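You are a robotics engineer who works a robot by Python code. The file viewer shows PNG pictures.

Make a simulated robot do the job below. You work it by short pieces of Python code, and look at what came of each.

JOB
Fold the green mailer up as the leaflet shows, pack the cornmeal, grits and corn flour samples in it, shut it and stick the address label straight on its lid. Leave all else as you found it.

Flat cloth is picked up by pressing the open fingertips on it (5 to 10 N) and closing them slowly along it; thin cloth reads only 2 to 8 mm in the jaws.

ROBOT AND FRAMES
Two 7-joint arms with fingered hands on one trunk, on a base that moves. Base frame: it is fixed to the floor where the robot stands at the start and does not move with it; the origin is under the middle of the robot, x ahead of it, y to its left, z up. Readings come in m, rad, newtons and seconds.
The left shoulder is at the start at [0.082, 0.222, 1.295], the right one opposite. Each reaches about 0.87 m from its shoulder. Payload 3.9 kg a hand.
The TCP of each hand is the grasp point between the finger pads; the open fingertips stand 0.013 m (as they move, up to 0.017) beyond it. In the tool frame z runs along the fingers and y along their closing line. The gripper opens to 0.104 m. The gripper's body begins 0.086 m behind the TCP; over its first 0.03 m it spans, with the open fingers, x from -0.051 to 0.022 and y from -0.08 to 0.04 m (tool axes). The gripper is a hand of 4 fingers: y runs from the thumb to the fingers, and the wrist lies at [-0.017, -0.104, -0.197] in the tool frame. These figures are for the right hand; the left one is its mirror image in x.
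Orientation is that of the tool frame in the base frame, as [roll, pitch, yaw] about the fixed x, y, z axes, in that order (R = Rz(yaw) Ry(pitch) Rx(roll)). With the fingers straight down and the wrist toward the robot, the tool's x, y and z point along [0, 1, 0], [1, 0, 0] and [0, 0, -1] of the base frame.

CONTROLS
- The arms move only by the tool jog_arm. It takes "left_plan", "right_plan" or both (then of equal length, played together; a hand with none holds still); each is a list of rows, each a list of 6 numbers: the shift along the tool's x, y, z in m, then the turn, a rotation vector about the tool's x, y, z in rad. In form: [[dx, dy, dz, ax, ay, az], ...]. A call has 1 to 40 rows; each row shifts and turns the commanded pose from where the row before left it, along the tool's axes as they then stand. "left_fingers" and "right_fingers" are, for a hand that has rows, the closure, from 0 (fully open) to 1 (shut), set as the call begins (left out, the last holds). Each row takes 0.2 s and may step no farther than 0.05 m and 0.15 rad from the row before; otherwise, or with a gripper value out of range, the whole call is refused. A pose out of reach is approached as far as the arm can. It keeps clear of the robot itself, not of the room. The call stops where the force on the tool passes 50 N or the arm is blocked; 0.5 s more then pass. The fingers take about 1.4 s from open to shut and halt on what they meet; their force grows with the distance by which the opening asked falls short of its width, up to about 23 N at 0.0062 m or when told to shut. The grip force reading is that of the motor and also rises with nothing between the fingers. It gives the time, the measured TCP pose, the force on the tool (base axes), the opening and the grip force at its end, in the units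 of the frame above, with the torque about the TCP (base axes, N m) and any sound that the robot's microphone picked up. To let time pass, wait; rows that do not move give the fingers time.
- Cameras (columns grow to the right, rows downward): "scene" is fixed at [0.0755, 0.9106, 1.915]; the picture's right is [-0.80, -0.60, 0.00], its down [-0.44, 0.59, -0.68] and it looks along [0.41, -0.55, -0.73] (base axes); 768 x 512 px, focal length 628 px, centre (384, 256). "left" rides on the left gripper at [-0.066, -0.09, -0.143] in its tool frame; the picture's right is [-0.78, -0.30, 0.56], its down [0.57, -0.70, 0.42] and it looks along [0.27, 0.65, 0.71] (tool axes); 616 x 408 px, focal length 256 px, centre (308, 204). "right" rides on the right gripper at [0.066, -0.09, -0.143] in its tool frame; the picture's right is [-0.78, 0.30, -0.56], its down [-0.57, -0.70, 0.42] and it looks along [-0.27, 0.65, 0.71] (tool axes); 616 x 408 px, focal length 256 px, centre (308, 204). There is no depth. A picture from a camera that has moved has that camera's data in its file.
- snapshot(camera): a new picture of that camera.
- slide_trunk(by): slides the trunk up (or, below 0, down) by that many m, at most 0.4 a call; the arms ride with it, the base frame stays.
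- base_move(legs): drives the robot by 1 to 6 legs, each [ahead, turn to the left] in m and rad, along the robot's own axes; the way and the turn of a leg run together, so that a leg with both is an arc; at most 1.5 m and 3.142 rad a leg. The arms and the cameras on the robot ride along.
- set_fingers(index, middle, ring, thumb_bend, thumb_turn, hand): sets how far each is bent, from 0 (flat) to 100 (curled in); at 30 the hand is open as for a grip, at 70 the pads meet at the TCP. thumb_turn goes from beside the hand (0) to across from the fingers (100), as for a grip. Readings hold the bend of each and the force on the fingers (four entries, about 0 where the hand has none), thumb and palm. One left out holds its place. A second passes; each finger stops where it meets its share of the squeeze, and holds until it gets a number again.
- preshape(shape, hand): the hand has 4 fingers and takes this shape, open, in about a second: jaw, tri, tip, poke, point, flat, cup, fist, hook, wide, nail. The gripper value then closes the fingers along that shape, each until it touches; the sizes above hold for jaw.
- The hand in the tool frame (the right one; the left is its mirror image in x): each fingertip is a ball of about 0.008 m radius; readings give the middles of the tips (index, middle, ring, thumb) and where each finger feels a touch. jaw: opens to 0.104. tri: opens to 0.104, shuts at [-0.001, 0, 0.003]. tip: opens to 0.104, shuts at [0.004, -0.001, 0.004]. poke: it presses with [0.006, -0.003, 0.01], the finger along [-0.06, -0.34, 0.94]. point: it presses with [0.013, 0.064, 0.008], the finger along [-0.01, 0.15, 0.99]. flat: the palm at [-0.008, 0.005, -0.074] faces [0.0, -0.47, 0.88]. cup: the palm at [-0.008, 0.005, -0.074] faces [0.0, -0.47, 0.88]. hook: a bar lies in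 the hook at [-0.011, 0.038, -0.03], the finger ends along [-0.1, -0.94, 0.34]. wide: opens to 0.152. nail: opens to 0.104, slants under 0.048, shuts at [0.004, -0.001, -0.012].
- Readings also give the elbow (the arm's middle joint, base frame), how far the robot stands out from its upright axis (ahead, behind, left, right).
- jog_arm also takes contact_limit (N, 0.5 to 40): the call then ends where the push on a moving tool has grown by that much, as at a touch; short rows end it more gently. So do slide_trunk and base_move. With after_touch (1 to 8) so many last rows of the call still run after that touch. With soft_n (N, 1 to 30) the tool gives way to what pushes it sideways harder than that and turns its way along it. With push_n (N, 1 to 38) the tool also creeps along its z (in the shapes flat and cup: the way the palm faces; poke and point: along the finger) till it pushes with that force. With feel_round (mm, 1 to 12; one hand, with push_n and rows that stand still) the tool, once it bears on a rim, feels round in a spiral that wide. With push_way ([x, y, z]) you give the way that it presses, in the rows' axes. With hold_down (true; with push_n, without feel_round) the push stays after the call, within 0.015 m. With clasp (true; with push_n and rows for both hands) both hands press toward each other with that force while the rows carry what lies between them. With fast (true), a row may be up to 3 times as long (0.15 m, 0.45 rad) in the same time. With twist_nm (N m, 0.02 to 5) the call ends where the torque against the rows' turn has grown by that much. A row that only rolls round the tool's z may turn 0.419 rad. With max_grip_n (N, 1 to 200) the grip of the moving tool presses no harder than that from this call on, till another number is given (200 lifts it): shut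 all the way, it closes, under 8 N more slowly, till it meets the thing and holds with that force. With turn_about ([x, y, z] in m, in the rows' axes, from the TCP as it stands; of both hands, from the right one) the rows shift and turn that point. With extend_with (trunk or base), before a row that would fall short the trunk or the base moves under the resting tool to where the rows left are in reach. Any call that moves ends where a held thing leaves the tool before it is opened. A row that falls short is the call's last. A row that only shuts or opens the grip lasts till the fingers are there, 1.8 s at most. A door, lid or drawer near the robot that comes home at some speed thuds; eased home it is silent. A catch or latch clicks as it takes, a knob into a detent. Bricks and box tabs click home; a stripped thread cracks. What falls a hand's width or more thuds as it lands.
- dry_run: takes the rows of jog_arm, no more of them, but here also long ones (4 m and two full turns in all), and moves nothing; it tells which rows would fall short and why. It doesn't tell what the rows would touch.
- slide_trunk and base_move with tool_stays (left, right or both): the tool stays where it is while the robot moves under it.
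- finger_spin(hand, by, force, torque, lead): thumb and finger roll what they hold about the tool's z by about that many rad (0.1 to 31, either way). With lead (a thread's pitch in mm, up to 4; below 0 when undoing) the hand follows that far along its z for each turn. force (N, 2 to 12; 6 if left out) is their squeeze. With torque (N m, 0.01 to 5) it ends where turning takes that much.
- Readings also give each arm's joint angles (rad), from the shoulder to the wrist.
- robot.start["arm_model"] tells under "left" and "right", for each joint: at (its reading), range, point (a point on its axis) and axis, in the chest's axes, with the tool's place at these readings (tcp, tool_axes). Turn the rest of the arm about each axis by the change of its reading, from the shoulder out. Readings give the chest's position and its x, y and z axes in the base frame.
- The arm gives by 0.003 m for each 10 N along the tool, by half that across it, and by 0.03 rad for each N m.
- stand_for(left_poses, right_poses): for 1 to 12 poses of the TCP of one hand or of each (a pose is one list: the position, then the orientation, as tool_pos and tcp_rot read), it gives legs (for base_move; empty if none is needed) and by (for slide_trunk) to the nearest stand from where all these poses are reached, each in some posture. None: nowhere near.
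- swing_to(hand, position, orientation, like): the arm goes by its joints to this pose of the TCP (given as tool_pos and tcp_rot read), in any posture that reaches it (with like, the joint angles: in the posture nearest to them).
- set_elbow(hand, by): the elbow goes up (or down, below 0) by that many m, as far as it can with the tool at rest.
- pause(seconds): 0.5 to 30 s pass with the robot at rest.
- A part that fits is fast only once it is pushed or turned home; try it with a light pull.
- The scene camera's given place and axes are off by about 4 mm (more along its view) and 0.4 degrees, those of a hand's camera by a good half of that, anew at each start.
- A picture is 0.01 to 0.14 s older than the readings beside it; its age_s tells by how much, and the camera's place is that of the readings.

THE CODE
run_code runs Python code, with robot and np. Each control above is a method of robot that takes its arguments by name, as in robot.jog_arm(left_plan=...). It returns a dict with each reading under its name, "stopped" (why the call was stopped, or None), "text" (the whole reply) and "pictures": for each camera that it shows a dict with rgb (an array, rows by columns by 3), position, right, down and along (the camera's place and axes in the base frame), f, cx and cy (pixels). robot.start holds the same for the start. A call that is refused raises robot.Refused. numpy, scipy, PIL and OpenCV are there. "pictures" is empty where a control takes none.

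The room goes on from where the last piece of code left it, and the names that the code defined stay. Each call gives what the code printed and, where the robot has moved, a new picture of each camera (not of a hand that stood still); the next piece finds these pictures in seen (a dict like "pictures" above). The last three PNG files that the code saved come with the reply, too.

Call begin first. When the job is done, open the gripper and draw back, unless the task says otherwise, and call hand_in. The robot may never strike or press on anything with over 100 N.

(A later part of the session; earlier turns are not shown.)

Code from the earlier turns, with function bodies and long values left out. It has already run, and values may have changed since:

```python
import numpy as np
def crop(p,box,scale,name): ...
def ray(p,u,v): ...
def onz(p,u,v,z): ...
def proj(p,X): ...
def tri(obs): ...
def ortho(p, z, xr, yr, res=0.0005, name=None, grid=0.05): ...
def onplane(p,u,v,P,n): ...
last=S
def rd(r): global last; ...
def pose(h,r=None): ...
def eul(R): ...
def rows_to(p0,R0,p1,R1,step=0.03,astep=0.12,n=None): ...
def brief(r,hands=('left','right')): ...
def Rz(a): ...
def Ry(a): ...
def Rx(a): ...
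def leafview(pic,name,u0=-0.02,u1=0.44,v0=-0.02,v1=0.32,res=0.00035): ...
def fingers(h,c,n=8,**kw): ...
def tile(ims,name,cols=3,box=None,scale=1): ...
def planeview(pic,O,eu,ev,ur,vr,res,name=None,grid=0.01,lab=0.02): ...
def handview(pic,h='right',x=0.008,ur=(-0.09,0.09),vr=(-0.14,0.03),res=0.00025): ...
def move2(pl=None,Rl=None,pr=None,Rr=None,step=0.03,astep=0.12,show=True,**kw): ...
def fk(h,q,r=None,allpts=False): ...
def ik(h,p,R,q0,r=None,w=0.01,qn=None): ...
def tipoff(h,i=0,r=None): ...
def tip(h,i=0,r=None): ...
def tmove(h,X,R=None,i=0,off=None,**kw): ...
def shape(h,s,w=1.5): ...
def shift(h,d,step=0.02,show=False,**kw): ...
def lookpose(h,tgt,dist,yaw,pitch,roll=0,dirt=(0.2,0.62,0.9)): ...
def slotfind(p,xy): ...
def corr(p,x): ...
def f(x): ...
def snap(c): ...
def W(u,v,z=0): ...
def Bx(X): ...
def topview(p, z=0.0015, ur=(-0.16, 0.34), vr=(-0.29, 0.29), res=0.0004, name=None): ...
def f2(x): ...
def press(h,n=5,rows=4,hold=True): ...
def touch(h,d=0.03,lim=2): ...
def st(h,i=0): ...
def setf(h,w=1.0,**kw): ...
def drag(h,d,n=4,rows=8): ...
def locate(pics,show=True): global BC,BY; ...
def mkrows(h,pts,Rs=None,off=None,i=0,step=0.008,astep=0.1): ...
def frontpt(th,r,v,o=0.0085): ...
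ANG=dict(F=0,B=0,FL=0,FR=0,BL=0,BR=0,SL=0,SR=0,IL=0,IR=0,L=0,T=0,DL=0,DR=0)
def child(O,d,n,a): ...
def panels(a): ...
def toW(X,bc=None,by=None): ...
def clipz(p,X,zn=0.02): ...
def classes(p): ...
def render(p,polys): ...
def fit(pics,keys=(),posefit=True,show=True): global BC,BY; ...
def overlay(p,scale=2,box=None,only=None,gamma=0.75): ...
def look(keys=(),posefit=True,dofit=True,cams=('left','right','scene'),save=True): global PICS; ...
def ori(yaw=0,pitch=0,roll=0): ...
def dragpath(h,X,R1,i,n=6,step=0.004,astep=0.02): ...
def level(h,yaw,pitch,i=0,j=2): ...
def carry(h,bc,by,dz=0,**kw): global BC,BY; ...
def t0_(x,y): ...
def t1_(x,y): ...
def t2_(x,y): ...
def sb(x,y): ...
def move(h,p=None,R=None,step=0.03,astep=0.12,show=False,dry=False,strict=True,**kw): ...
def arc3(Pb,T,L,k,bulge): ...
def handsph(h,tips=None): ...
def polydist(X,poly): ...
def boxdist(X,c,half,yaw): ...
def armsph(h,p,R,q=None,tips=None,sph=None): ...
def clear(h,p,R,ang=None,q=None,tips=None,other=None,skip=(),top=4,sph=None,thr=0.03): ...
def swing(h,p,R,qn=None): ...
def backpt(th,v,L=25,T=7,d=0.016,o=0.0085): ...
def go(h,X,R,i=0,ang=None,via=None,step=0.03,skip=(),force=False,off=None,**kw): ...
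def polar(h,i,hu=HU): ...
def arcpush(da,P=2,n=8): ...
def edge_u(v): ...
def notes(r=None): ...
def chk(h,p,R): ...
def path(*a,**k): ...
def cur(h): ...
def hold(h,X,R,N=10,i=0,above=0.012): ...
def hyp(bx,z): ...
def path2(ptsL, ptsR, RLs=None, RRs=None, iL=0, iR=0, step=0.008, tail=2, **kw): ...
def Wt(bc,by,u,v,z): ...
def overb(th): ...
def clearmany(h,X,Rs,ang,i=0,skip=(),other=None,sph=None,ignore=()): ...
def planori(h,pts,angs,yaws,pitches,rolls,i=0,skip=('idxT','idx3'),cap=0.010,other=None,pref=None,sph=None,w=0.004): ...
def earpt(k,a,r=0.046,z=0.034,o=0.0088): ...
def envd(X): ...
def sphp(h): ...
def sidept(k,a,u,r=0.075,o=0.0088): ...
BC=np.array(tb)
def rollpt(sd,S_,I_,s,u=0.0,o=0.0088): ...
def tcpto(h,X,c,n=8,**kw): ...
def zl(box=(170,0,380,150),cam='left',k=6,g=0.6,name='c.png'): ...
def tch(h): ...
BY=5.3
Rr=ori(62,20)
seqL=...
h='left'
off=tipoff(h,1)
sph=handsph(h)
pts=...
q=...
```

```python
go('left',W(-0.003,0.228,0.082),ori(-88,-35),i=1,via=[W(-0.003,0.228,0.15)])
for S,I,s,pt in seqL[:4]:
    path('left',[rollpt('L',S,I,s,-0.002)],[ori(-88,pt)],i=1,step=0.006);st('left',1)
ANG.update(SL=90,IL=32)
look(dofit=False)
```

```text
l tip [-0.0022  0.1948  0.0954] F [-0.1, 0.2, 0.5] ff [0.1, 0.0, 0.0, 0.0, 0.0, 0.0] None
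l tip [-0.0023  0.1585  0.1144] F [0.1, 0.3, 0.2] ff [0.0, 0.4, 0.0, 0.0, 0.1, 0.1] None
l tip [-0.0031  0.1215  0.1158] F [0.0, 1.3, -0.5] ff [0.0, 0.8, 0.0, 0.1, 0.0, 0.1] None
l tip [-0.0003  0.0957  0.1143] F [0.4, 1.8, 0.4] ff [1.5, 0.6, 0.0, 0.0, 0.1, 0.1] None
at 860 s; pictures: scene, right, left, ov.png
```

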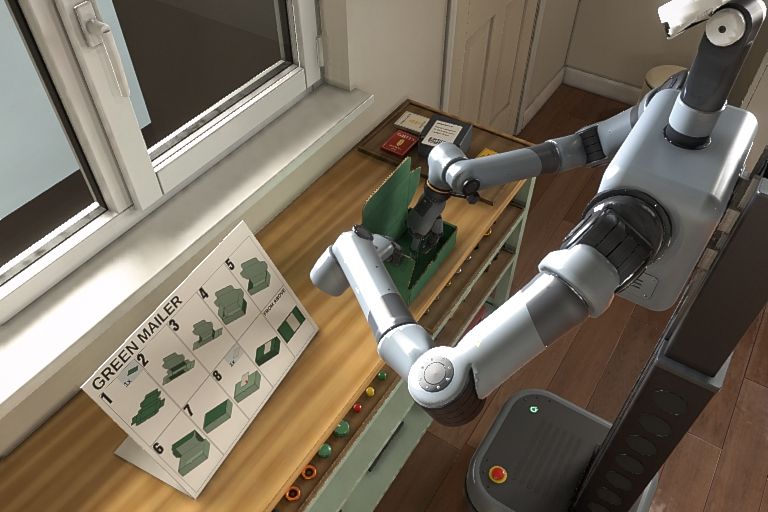

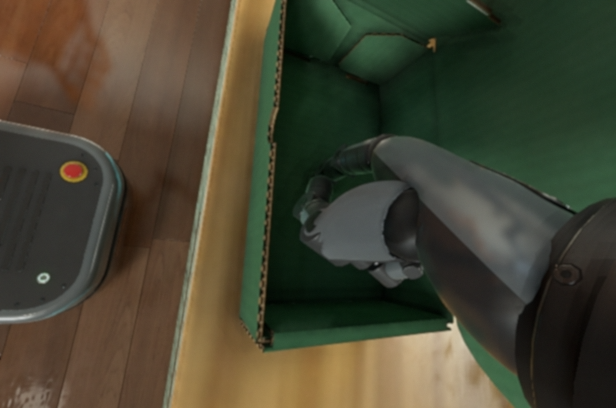

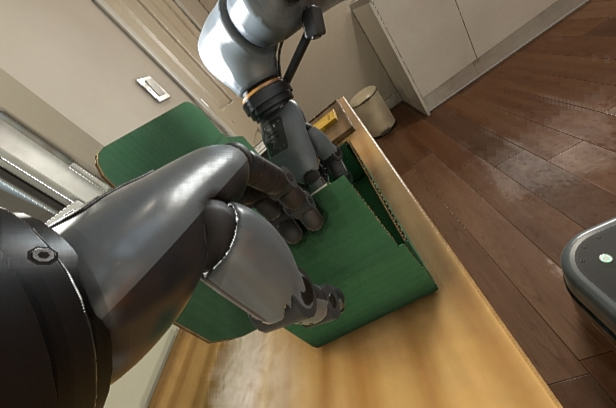

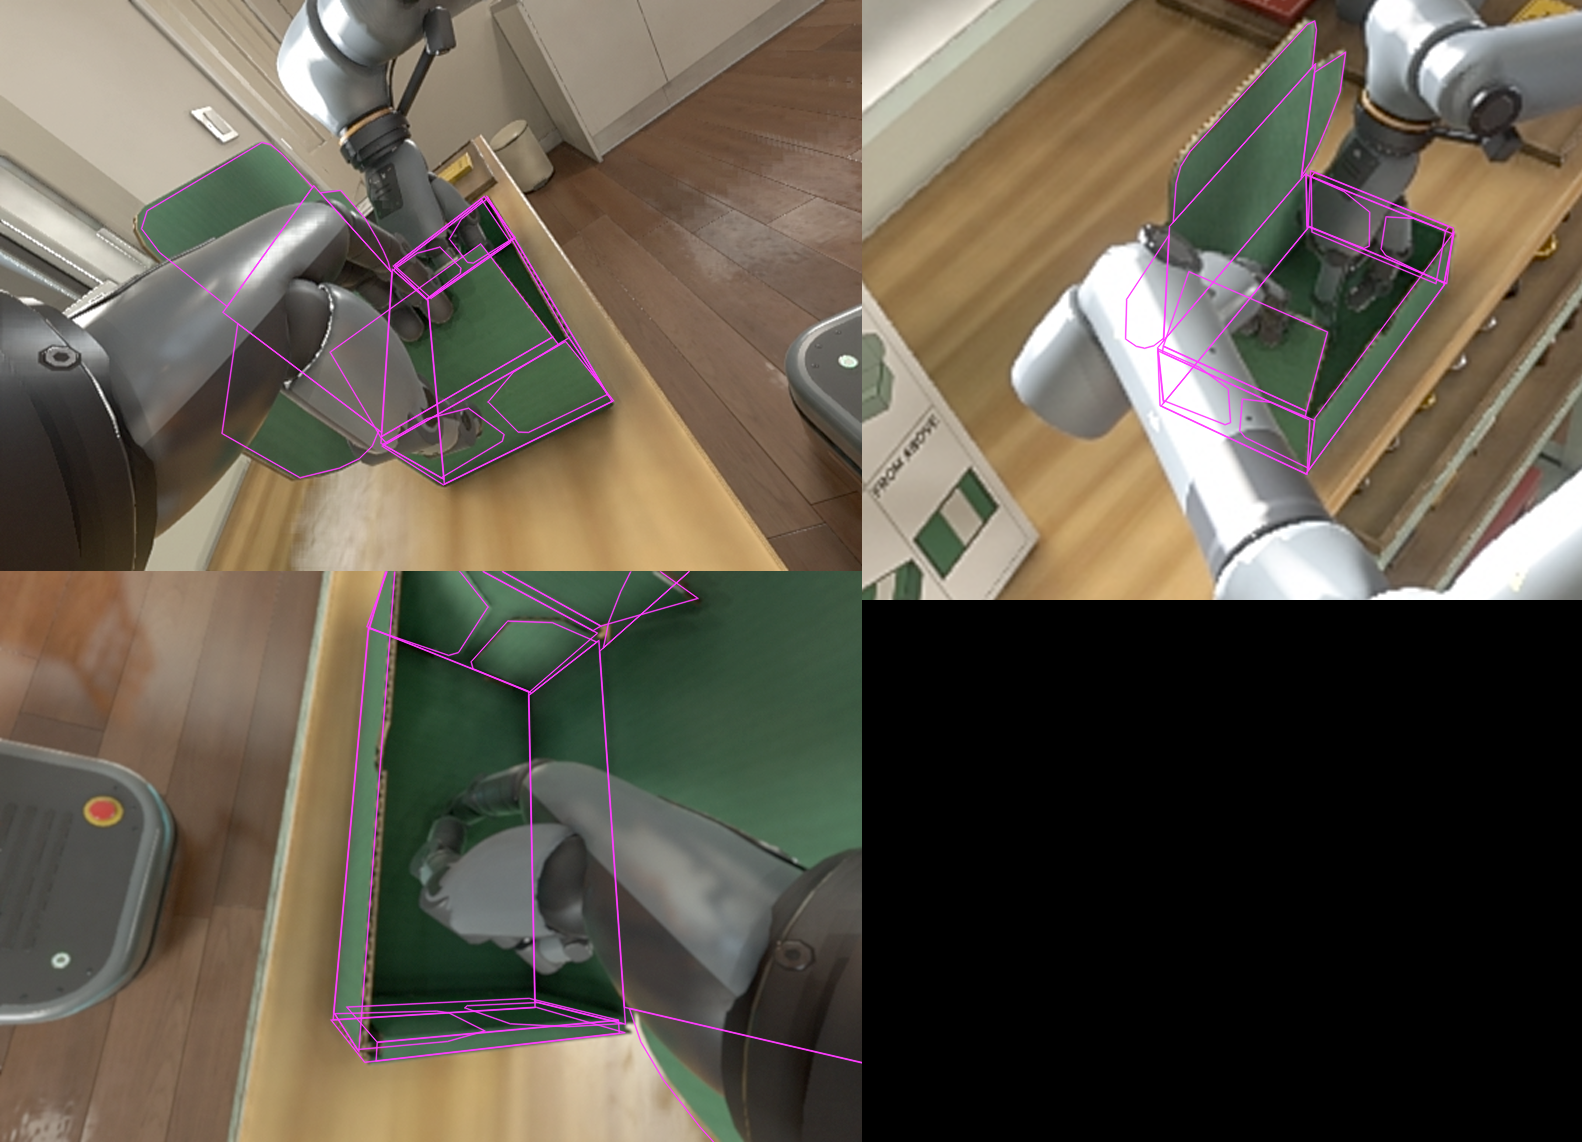

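```python
for S,I,s,pt in seqL[4:8]:
    path('left',[rollpt('L',S,I,s,-0.002)],[ori(-88,pt)],i=1,step=0.005);st('left',1)
ANG.update(SL=90,IL=90)
look(dofit=False)
```

```text
l tip [-0.0009  0.0881  0.1042] F [1.6, 1.1, 2.9] ff [2.5, 0.0, 0.0, 0.0, 0.0, 0.1] None
l tip [-0.0021  0.0787  0.0988] F [0.9, 2.3, 1.3] ff [1.8, 0.1, 0.1, 0.1, 0.1, 0.0] None
l tip [-0.0036  0.0734  0.0888] F [0.2, 0.7, 1.2] ff [1.8, 0.0, 0.0, 0.0, 0.1, 0.0] None
l tip [-0.0024  0.0668  0.0757] F [-0.9, 0.2, 2.0] ff [1.3, 0.2, 0.0, 0.1, 0.1, 0.0] None
at 864 s; pictures: scene, left, ov.png
```

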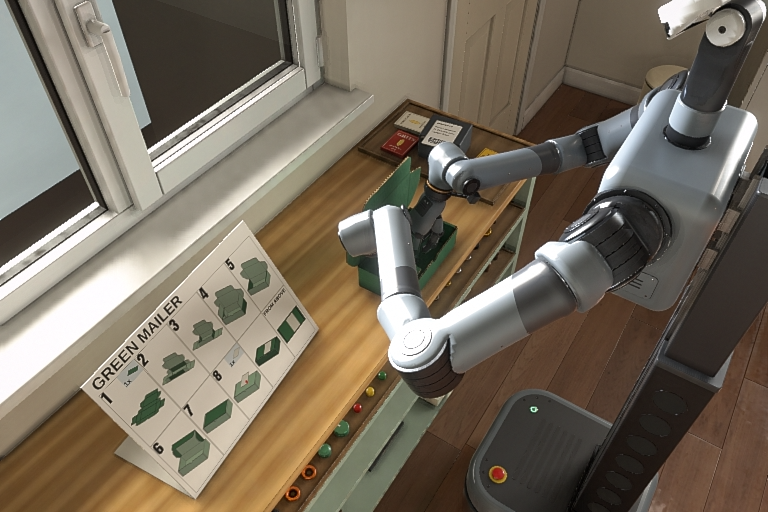

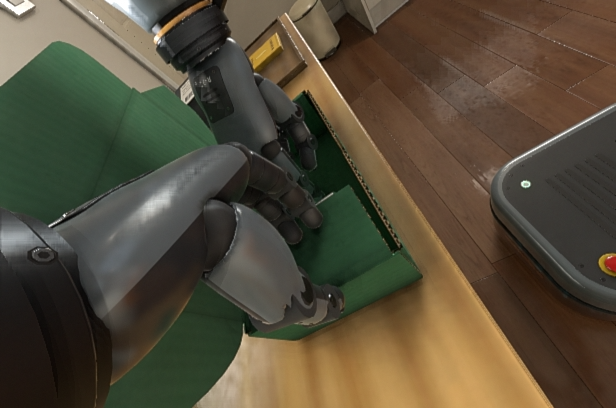

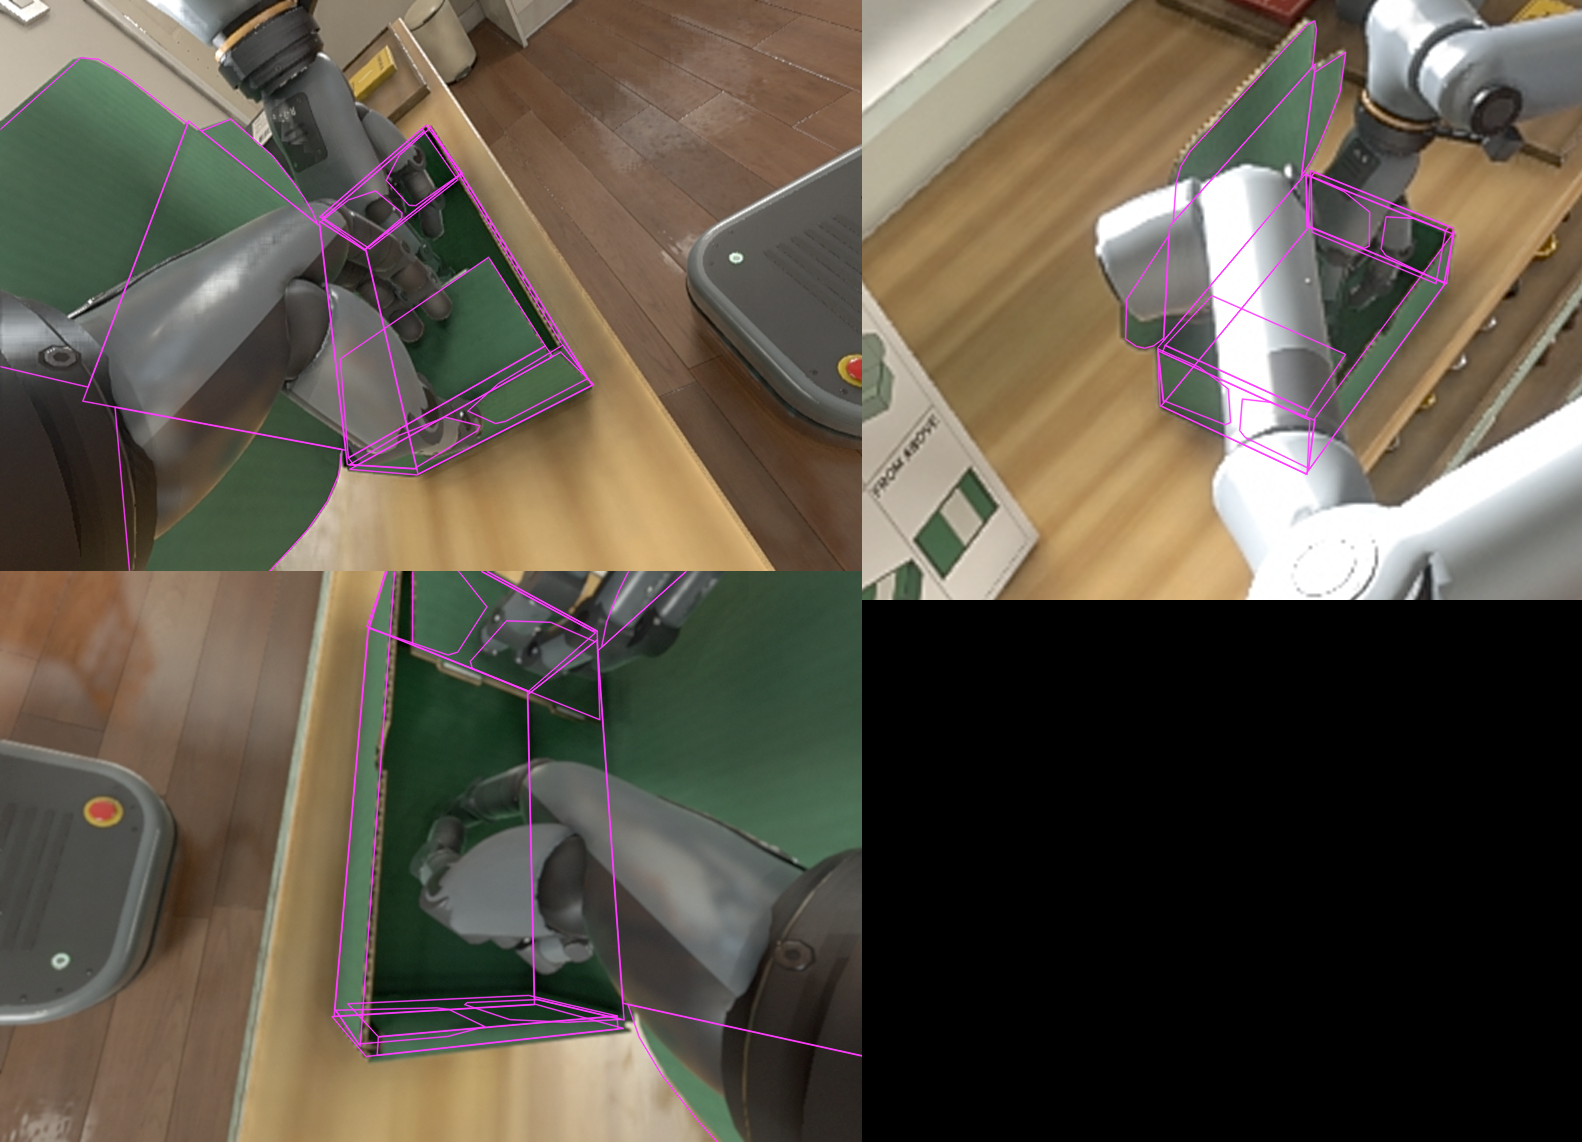

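```python
for S,I,s,pt in seqL[8:]:
    path('left',[rollpt('L',S,I,s,-0.002)],[ori(-88,pt)],i=1,step=0.005);st('left',1)
print(np.round(Bx(pose('left')[0]),4))
move('left',pose('left')[0],ori(-90,0))
tcpto('left',W(-0.011,0.105,0.040),0.68,n=5);st('left',1);st('left',3)
tcpto('left',W(-0.011,0.105,0.030),0.74,n=5);st('left',1);st('left',3)
ANG.update(SL=90,IL=152)
look(dofit=False)
```

```text
l tip [-0.0017  0.0668  0.068 ] F [-0.3, -0.5, 2.2] ff [0.0, 1.8, 0.1, 0.0, 0.1, 0.0] None
l tip [-0.0008  0.0706  0.06  ] F [0.7, -0.9, 2.1] ff [0.1, 1.6, 0.0, 0.1, 0.0, 0.0] None
l tip [-0.0023  0.0701  0.0464] F [0.5, -1.1, 1.9] ff [0.2, 1.7, 0.0, 0.0, 0.0, 0.0] None
l tip [-0.0027  0.073   0.0426] F [-1.5, -1.5, 2.2] ff [0.2, 2.0, 0.0, 0.1, 0.0, 0.0] None
[-0.0149  0.1041  0.0464]
l tip [-0.001   0.0842  0.0366] F [-0.86, -0.98, 1.9] ff [1.3, 0.8, 0.0, 0.0, 0.6, 0.1] None
l tip [-0.0124  0.1279  0.0383] F [-0.86, -0.98, 1.9] ff [1.3, 0.8, 0.0, 0.0, 0.6, 0.1] None
l tip [0.0006 0.084  0.0277] F [-0.58, 2.42, 3.87] ff [0.8, 0.6, 0.0, 0.0, 1.6, 0.0] None
l tip [-0.0109  0.127   0.028 ] F [-0.58, 2.42, 3.87] ff [0.8, 0.6, 0.0, 0.0, 1.6, 0.0] None
at 873 s; pictures: scene, left, ov.png
```

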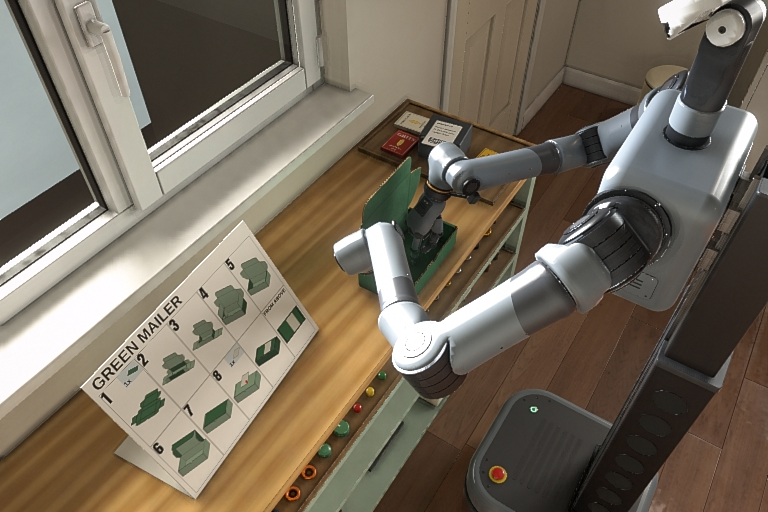

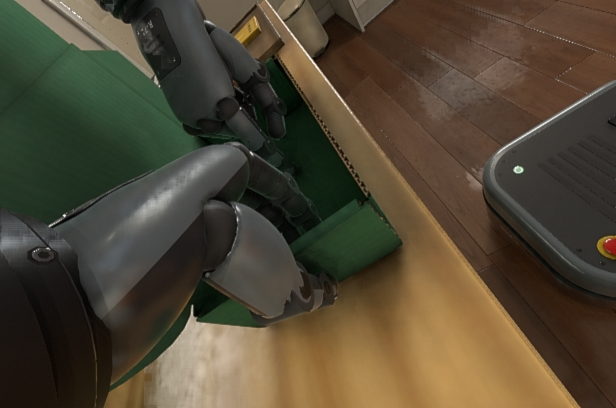

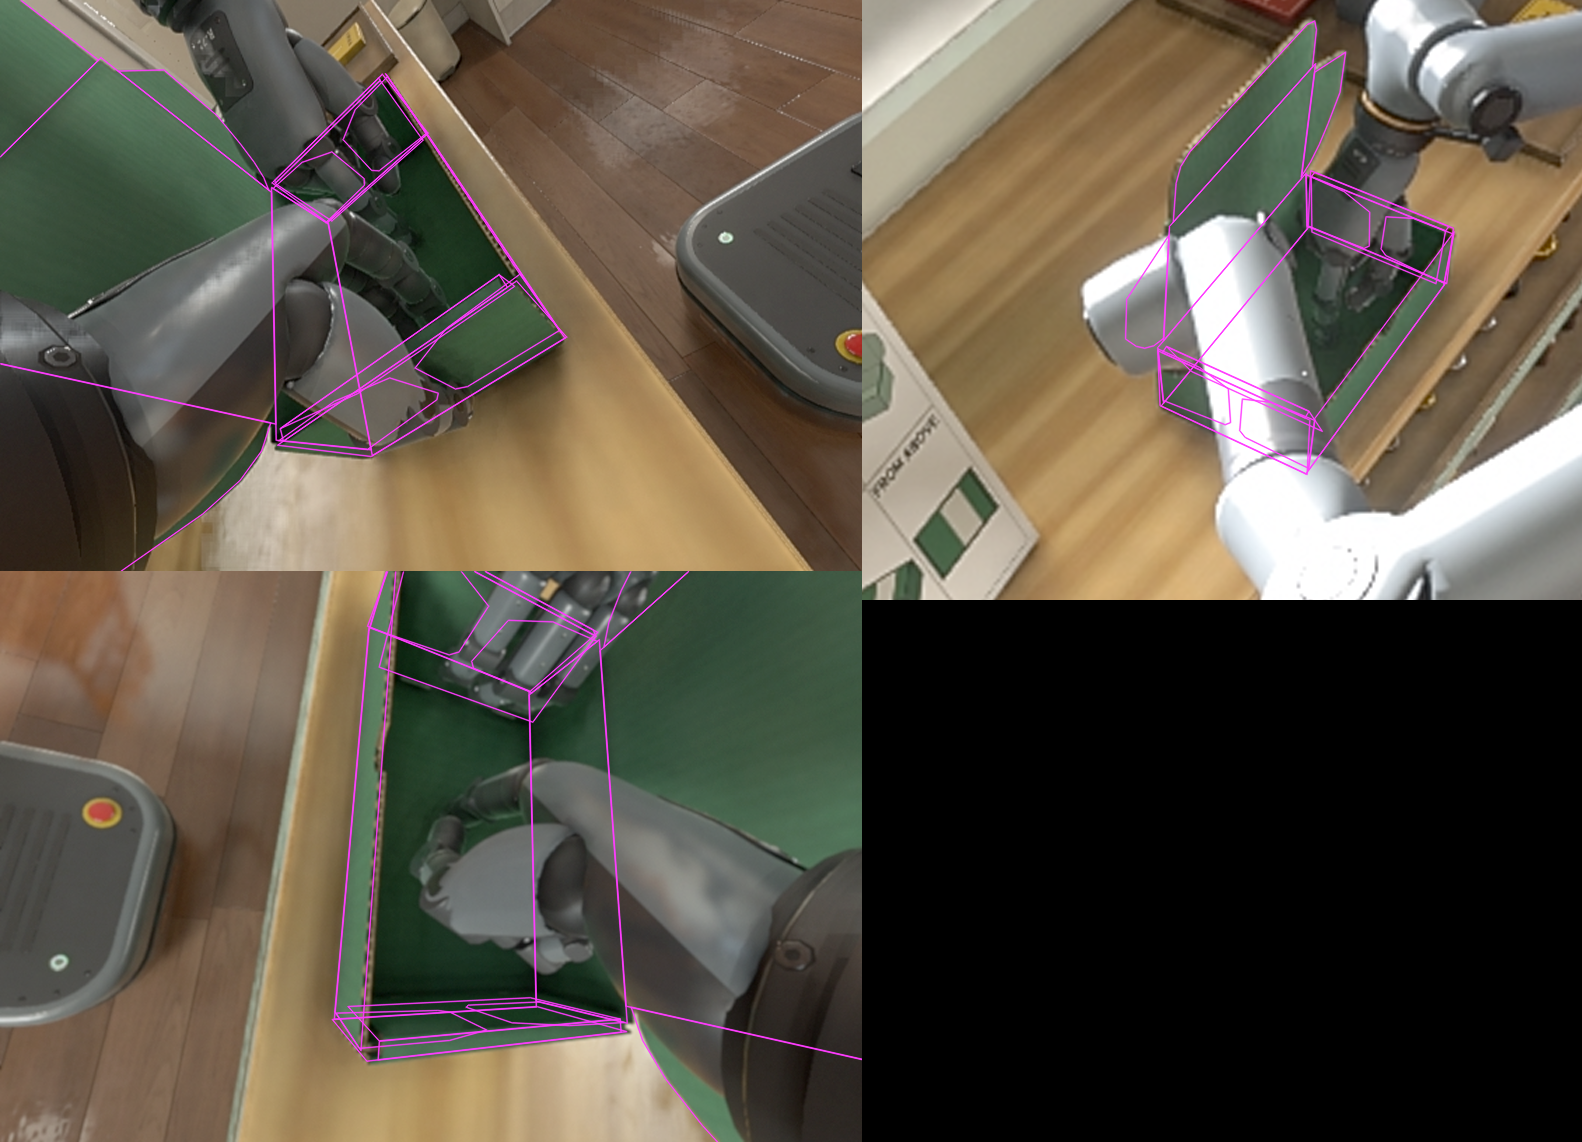

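```python
h='left'
tcpto(h,W(-0.011,0.106,0.026),0.78,n=4);st(h,1);st(h,3)
tcpto(h,W(-0.011,0.106,0.018),0.78,n=5);st(h,1);st(h,3)
tcpto(h,W(-0.011,0.110,0.018),1.0,n=8);st(h,1);st(h,3);print(last['left_finger_gap'])
for v in (0.112,0.114):
    if last['left_finger_gap']<0.0145: break
    tcpto(h,W(-0.011,v,0.018),1.0,n=8);st(h,1);st(h,3);print(last['left_finger_gap'],np.round(Bx(pose(h)[0]),4))
tch(h)
zl((250,0,460,150),'right')
```

```text
l tip [0.0003 0.089  0.0229] F [-0.22, 3.78, 5.17] ff [2.9, 1.9, 0.1, 0.1, 8.7, 0.1] None
l tip [-0.0101  0.1259  0.024 ] F [-0.22, 3.78, 5.17] ff [2.9, 1.9, 0.1, 0.1, 8.7, 0.1] None
l tip [-0.001   0.0884  0.0167] F [-0.22, 2.27, 6.83] ff [4.2, 3.4, 0.0, 0.0, 9.1, 0.0] None
l tip [-0.0113  0.1264  0.0177] F [-0.22, 2.27, 6.83] ff [4.2, 3.4, 0.0, 0.0, 9.1, 0.0] None
l tip [0.0013 0.0932 0.0155] F [-1.85, 3.73, 8.62] ff [9.7, 4.8, 1.0, 0.1, 19.0, 0.1] None
l tip [-0.0096  0.1247  0.0157] F [-1.85, 3.73, 8.62] ff [9.7, 4.8, 1.0, 0.1, 19.0, 0.1] None
0.0215
l tip [-0.0012  0.0945  0.0172] F [2.1, 2.87, 5.68] ff [8.5, 4.4, 1.5, 0.1, 16.3, 0.0] None
l tip [-0.0129  0.1239  0.019 ] F [2.1, 2.87, 5.68] ff [8.5, 4.4, 1.5, 0.1, 16.3, 0.0] None
0.0199 [-0.0122  0.111   0.0193]
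l tip [0.0007 0.1023 0.0139] F [0.07, 3.98, 5.19] ff [7.9, 4.7, 0.6, 0.1, 17.3, 0.1] None
l tip [-0.0106  0.1235  0.0169] F [0.07, 3.98, 5.19] ff [7.9, 4.7, 0.6, 0.1, 17.3, 0.1] None
0.0137 [-0.0104  0.1148  0.0165]
 touch 0 [-0.0187  0.1087  0.0136] tip [-0.0186  0.1046  0.0138] 7.9
 touch 1 [0.0003 0.1089 0.0138] tip [0.0007 0.1023 0.0139] 4.7
 touch 2 [0.0203 0.1082 0.0178] tip [0.0201 0.1021 0.0175] 0.6
 touch 3 [-0.0114  0.1183  0.0155] tip [-0.0106  0.1235  0.0169] 17.3
at 884 s; pictures: scene, right, left, c.png
```

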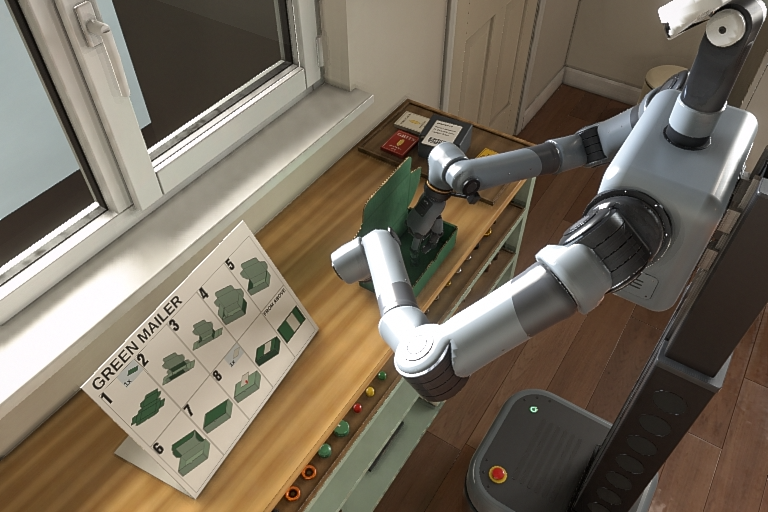

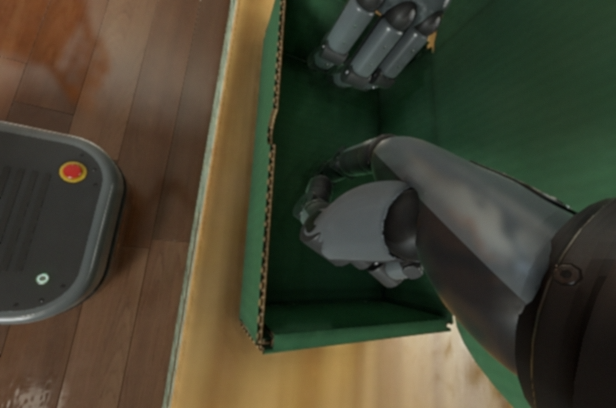

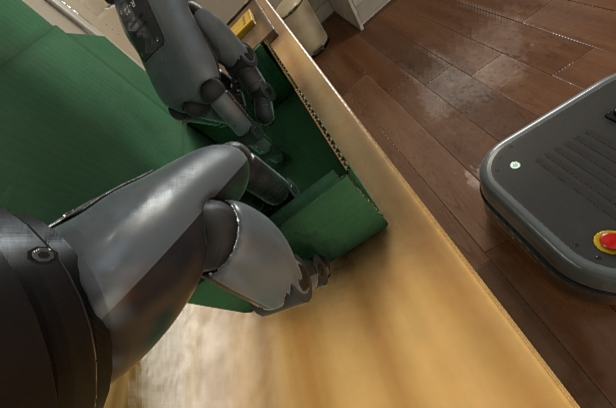

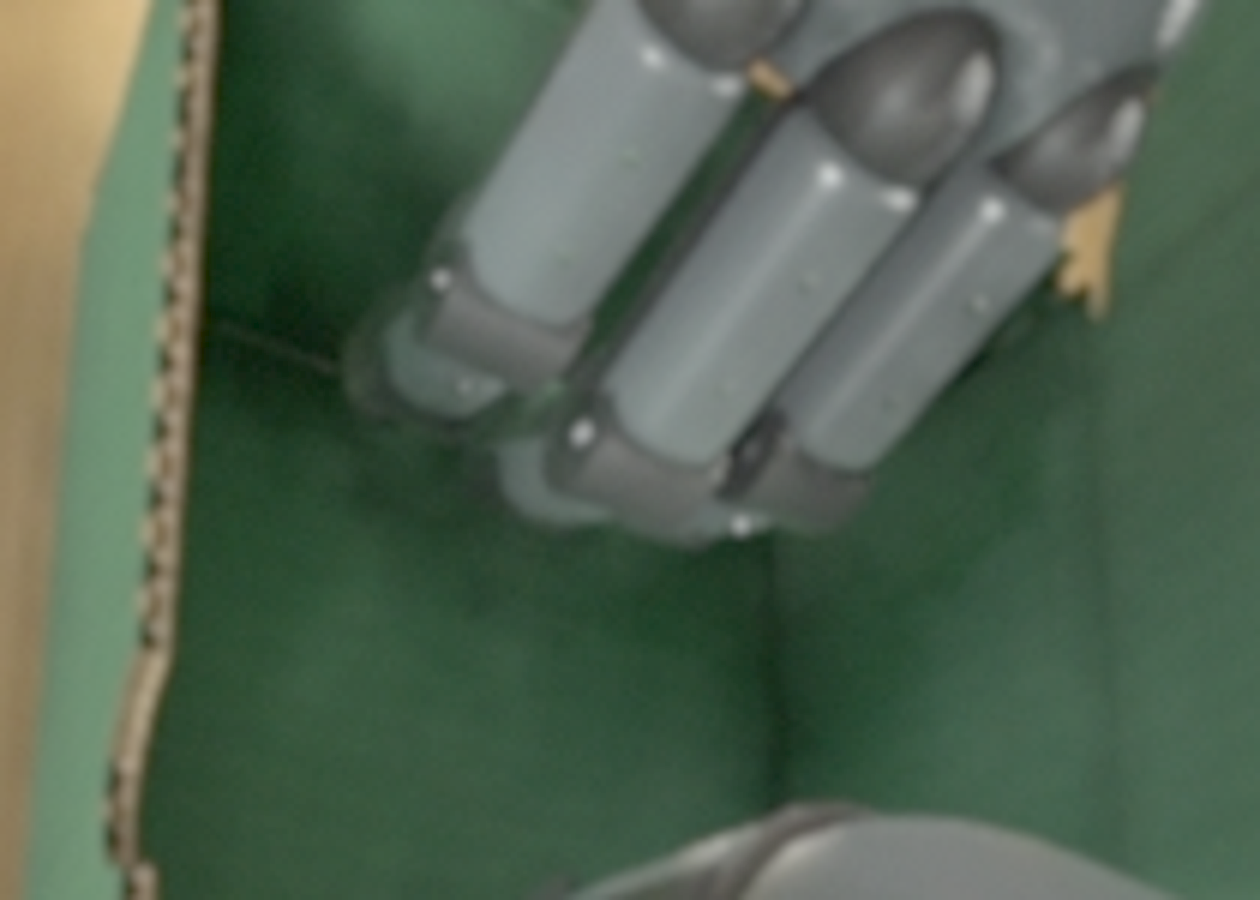

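```python
tcpto(h,W(-0.011,0.116,0.018),1.0,n=8);st(h,1);st(h,3);print(last['left_finger_gap'],np.round(Bx(pose(h)[0]),4))
rd(robot.pause(seconds=1.5));notes();print(last['left_finger_gap']);tch(h)
```

```text
l tip [0.0011 0.1024 0.014 ] F [0.13, 3.33, 4.22] ff [7.0, 6.5, 1.3, 0.0, 17.9, 0.0] None
l tip [-0.0091  0.123   0.0174] F [0.13, 3.33, 4.22] ff [7.0, 6.5, 1.3, 0.0, 17.9, 0.0] None
0.011 [-0.0095  0.1144  0.0174]
0.0107
 touch 0 [-0.0174  0.1084  0.0148] tip [-0.0173  0.1022  0.0149] 7.3
 touch 1 [0.0013 0.1083 0.0157] tip [0.0017 0.1025 0.016 ] 6.5
 touch 2 [0.0219 0.1082 0.0198] tip [0.021  0.1015 0.0185] 1.4
 touch 3 [-0.0094  0.1178  0.0165] tip [-0.0091  0.1229  0.0175] 18.0
at 888 s; pictures: scene, left
```

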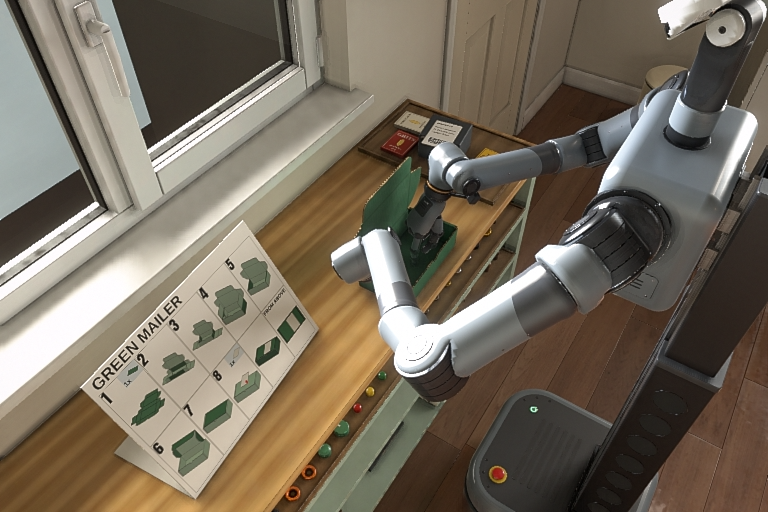

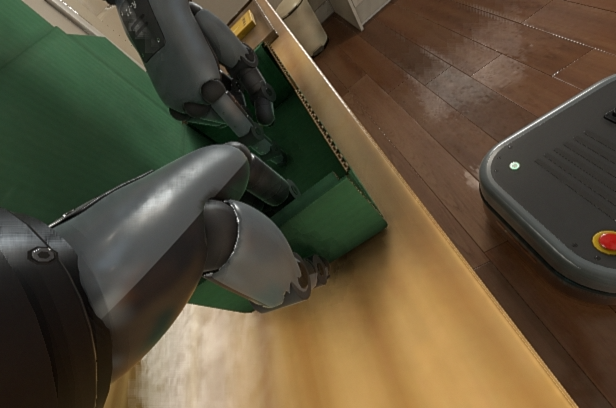

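```python
for k in range(3):
    d=W(0,0.0015,0.0005)-W(0,0,0)
    p,R=pose(h)
    rd(robot.jog_arm(left_plan=[list(R.T@d/2)+[0,0,0]]*2+[[0]*6]*4));notes()
    st(h,1);print(last['left_finger_gap'],np.round(Bx(pose(h)[0]),4));st('right')
    if 'click' in last['text']: break
zl((250,0,460,150),'right')
```

```text
l tip [0.0015 0.1027 0.016 ] F [1.13, 1.85, 3.81] ff [7.7, 6.9, 1.4, 0.0, 17.4, 0.1] None
0.0106 [-0.0097  0.1145  0.0175]
r tip [-0.0119 -0.0079  0.0109] F [-0.12, -1.77, 10.39] ff [9.1, 0.1, 0.0, 0.1, 0.0, 0.0] None
l tip [0.0009 0.1023 0.0142] F [1.62, -1.27, 1.77] ff [9.0, 7.9, 2.0, 0.0, 16.5, 0.0] None
0.0099 [-0.0097  0.1149  0.0179]
r tip [-0.0119 -0.0083  0.0098] F [-0.87, -0.58, 10.36] ff [10.6, 0.0, 0.0, 0.1, 0.0, 0.0] None
l tip [-0.0011  0.1049  0.0131] F [1.46, -3.87, 1.1] ff [9.3, 8.1, 2.2, 0.1, 15.9, 0.0] None
0.0097 [-0.0118  0.1176  0.0168]
r tip [-0.012  -0.0066  0.0107] F [-0.71, 0.0, 10.77] ff [11.4, 0.0, 0.1, 0.1, 0.1, 0.0] None
at 893 s; pictures: scene, right, c.png
```

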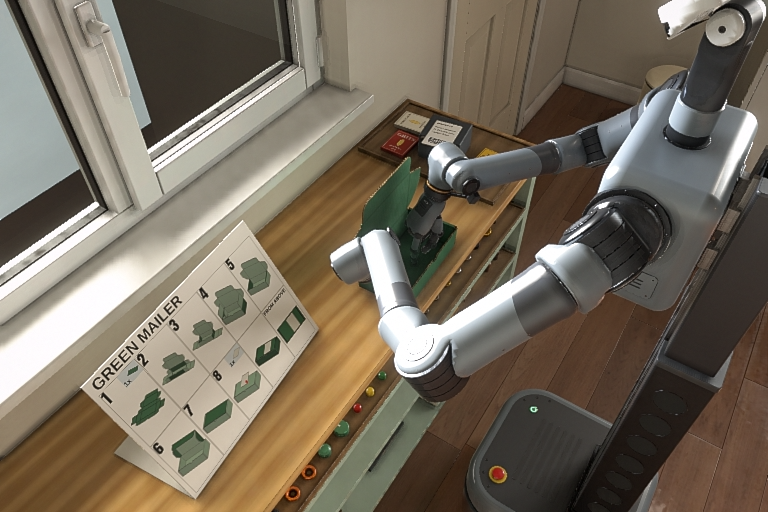

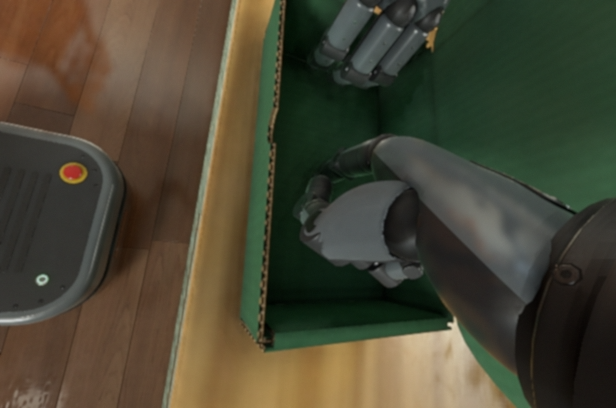

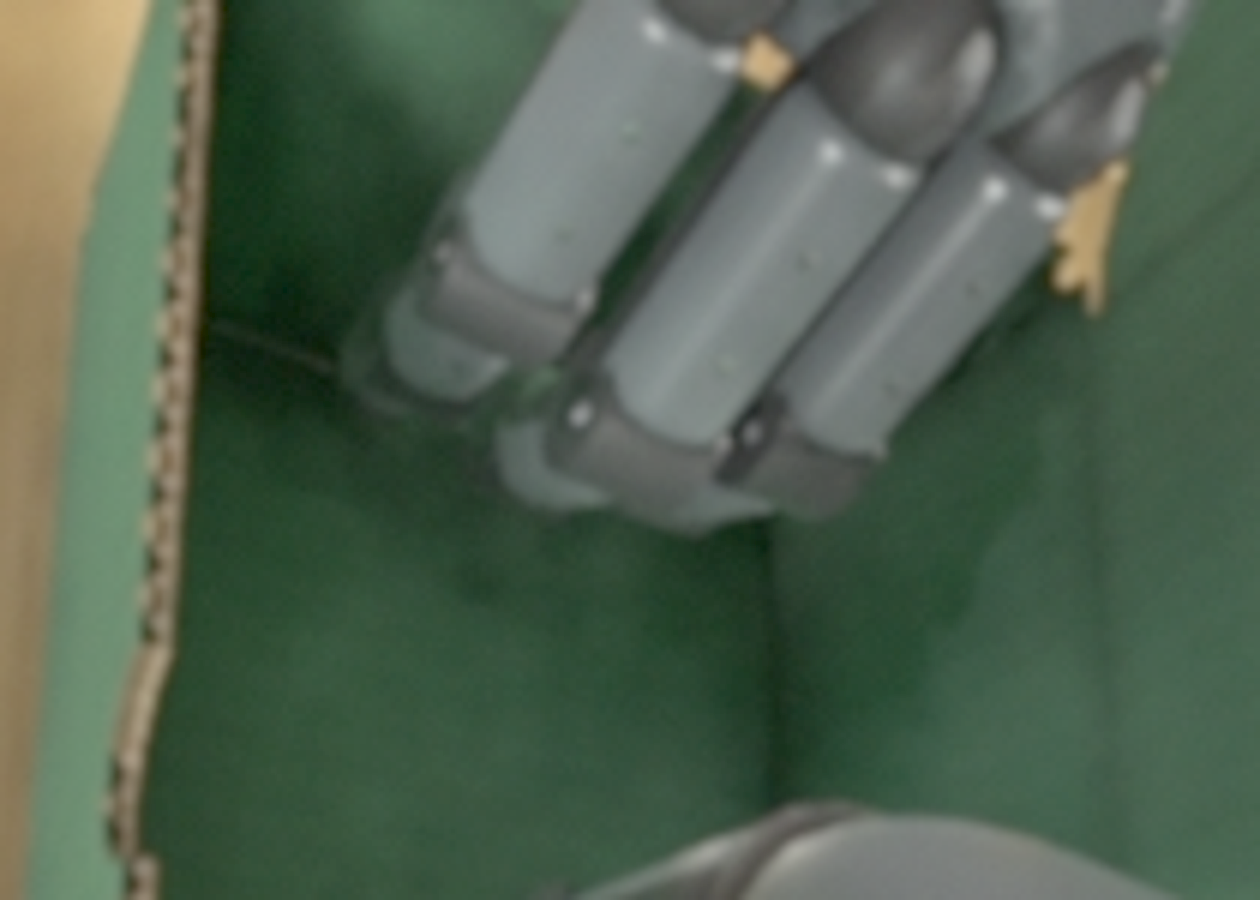

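```python
tcpto(h,W(-0.011,0.1145,0.018),0.9,n=4);st(h,1);print(last['left_finger_gap'])
tcpto(h,W(-0.011,0.114,0.018),0.84,n=4);st(h,1);print(last['left_finger_gap'])
tcpto(h,W(-0.011,0.112,0.018),0.7,n=4);st(h,1);print(last['left_finger_gap'])
zl((250,0,460,150),'right')
```

```text
>> heard: click, click
l tip [0.0002 0.1027 0.0151] F [-0.65, 1.29, 0.34] ff [0.6, 0.1, 1.3, 0.0, 2.9, 0.0] None
0.0101
l tip [-0.0016  0.0981  0.0161] F [-0.21, -0.3, -0.04] ff [0.0, 0.0, 0.0, 0.1, 0.0, 0.1] None
0.0169
l tip [0.0014 0.0877 0.0141] F [0.24, 0.21, -0.2] ff [0.0, 0.0, 0.1, 0.0, 0.0, 0.0] None
0.0308
at 900 s; pictures: scene, right, left, c.png
```

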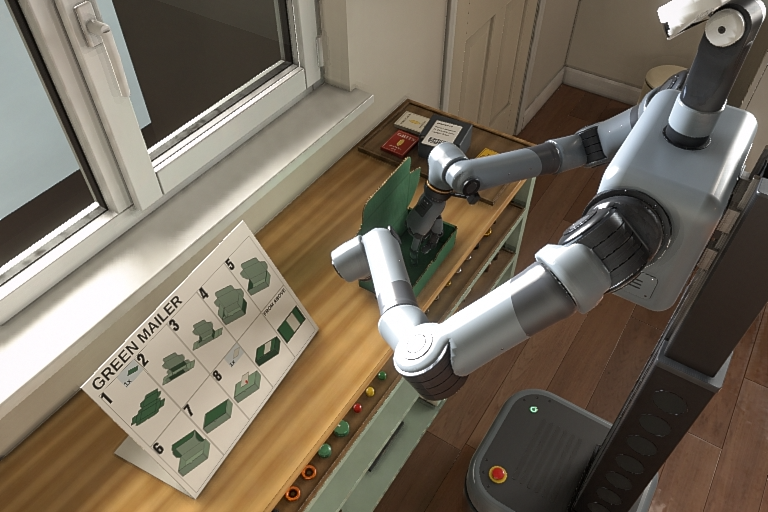

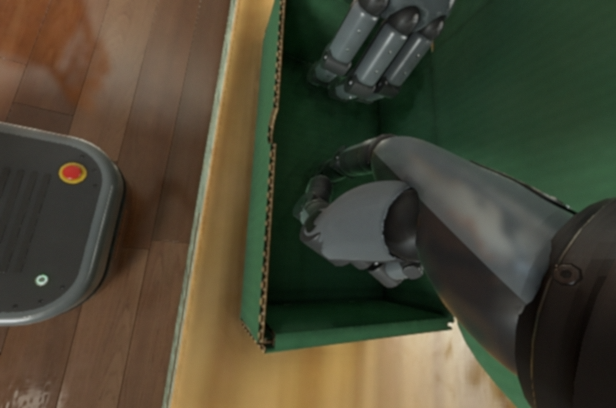

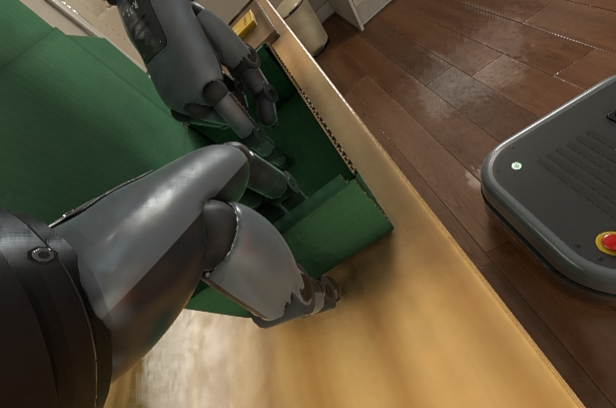

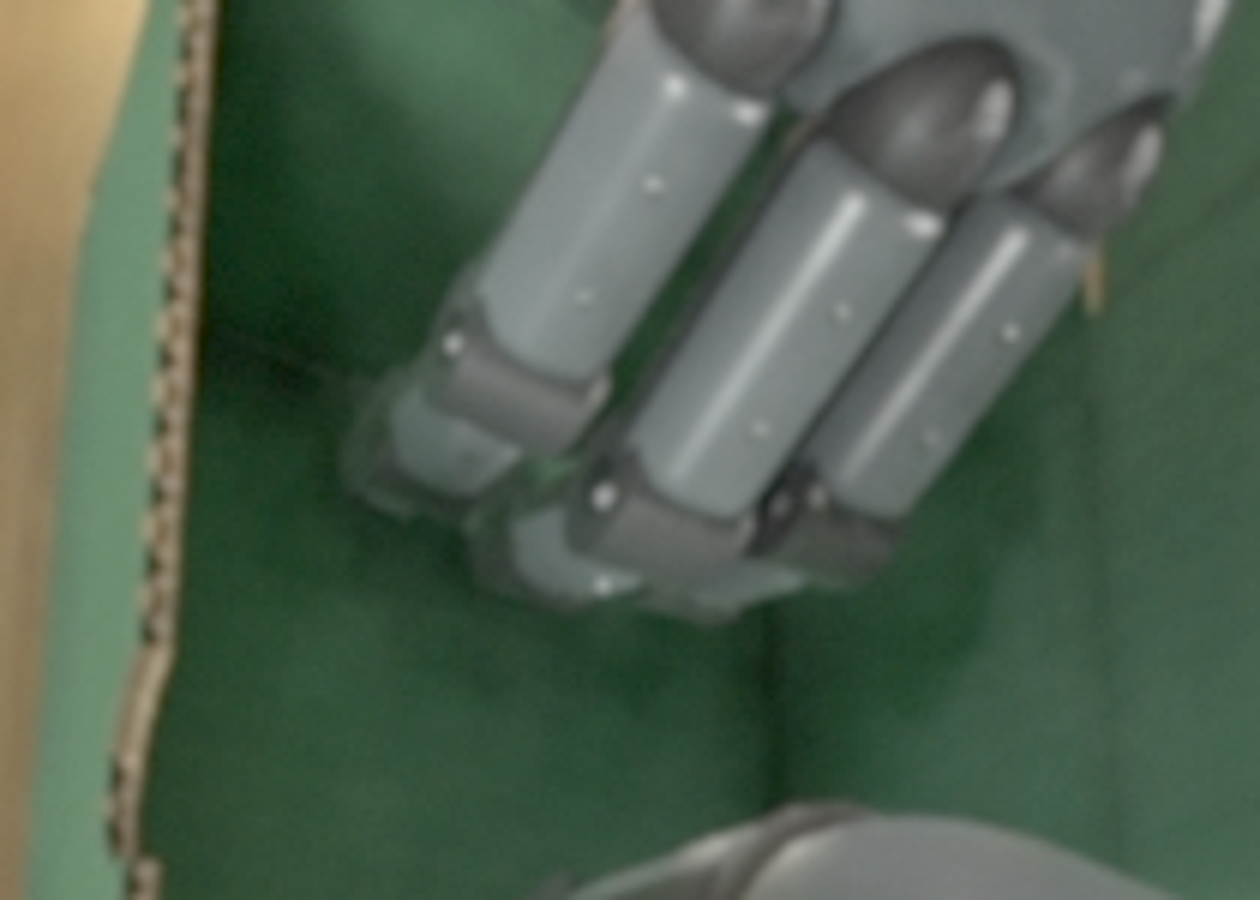

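```python
ANG.update(SL=90,IL=180)
tcpto(h,W(-0.011,0.112,0.12),0.62,n=8)
shift('right',[0,0,0.006]);notes()
go('right',W(-0.02,-0.03,0.15),pose('right')[1],i=0,via=[W(-0.012,-0.008,0.05)],force=True)
go('right',W(-0.03,-0.2,0.2),ori(30,0),i=0,force=True)
look(('B','L'))
```

```text
BC [0.6315 0.063  0.8   ] BY 5.90 moved [0.1 1.5] {'B': 87.0, 'L': 7.0}
at 907 s; pictures: scene, right, left, ov.png
```

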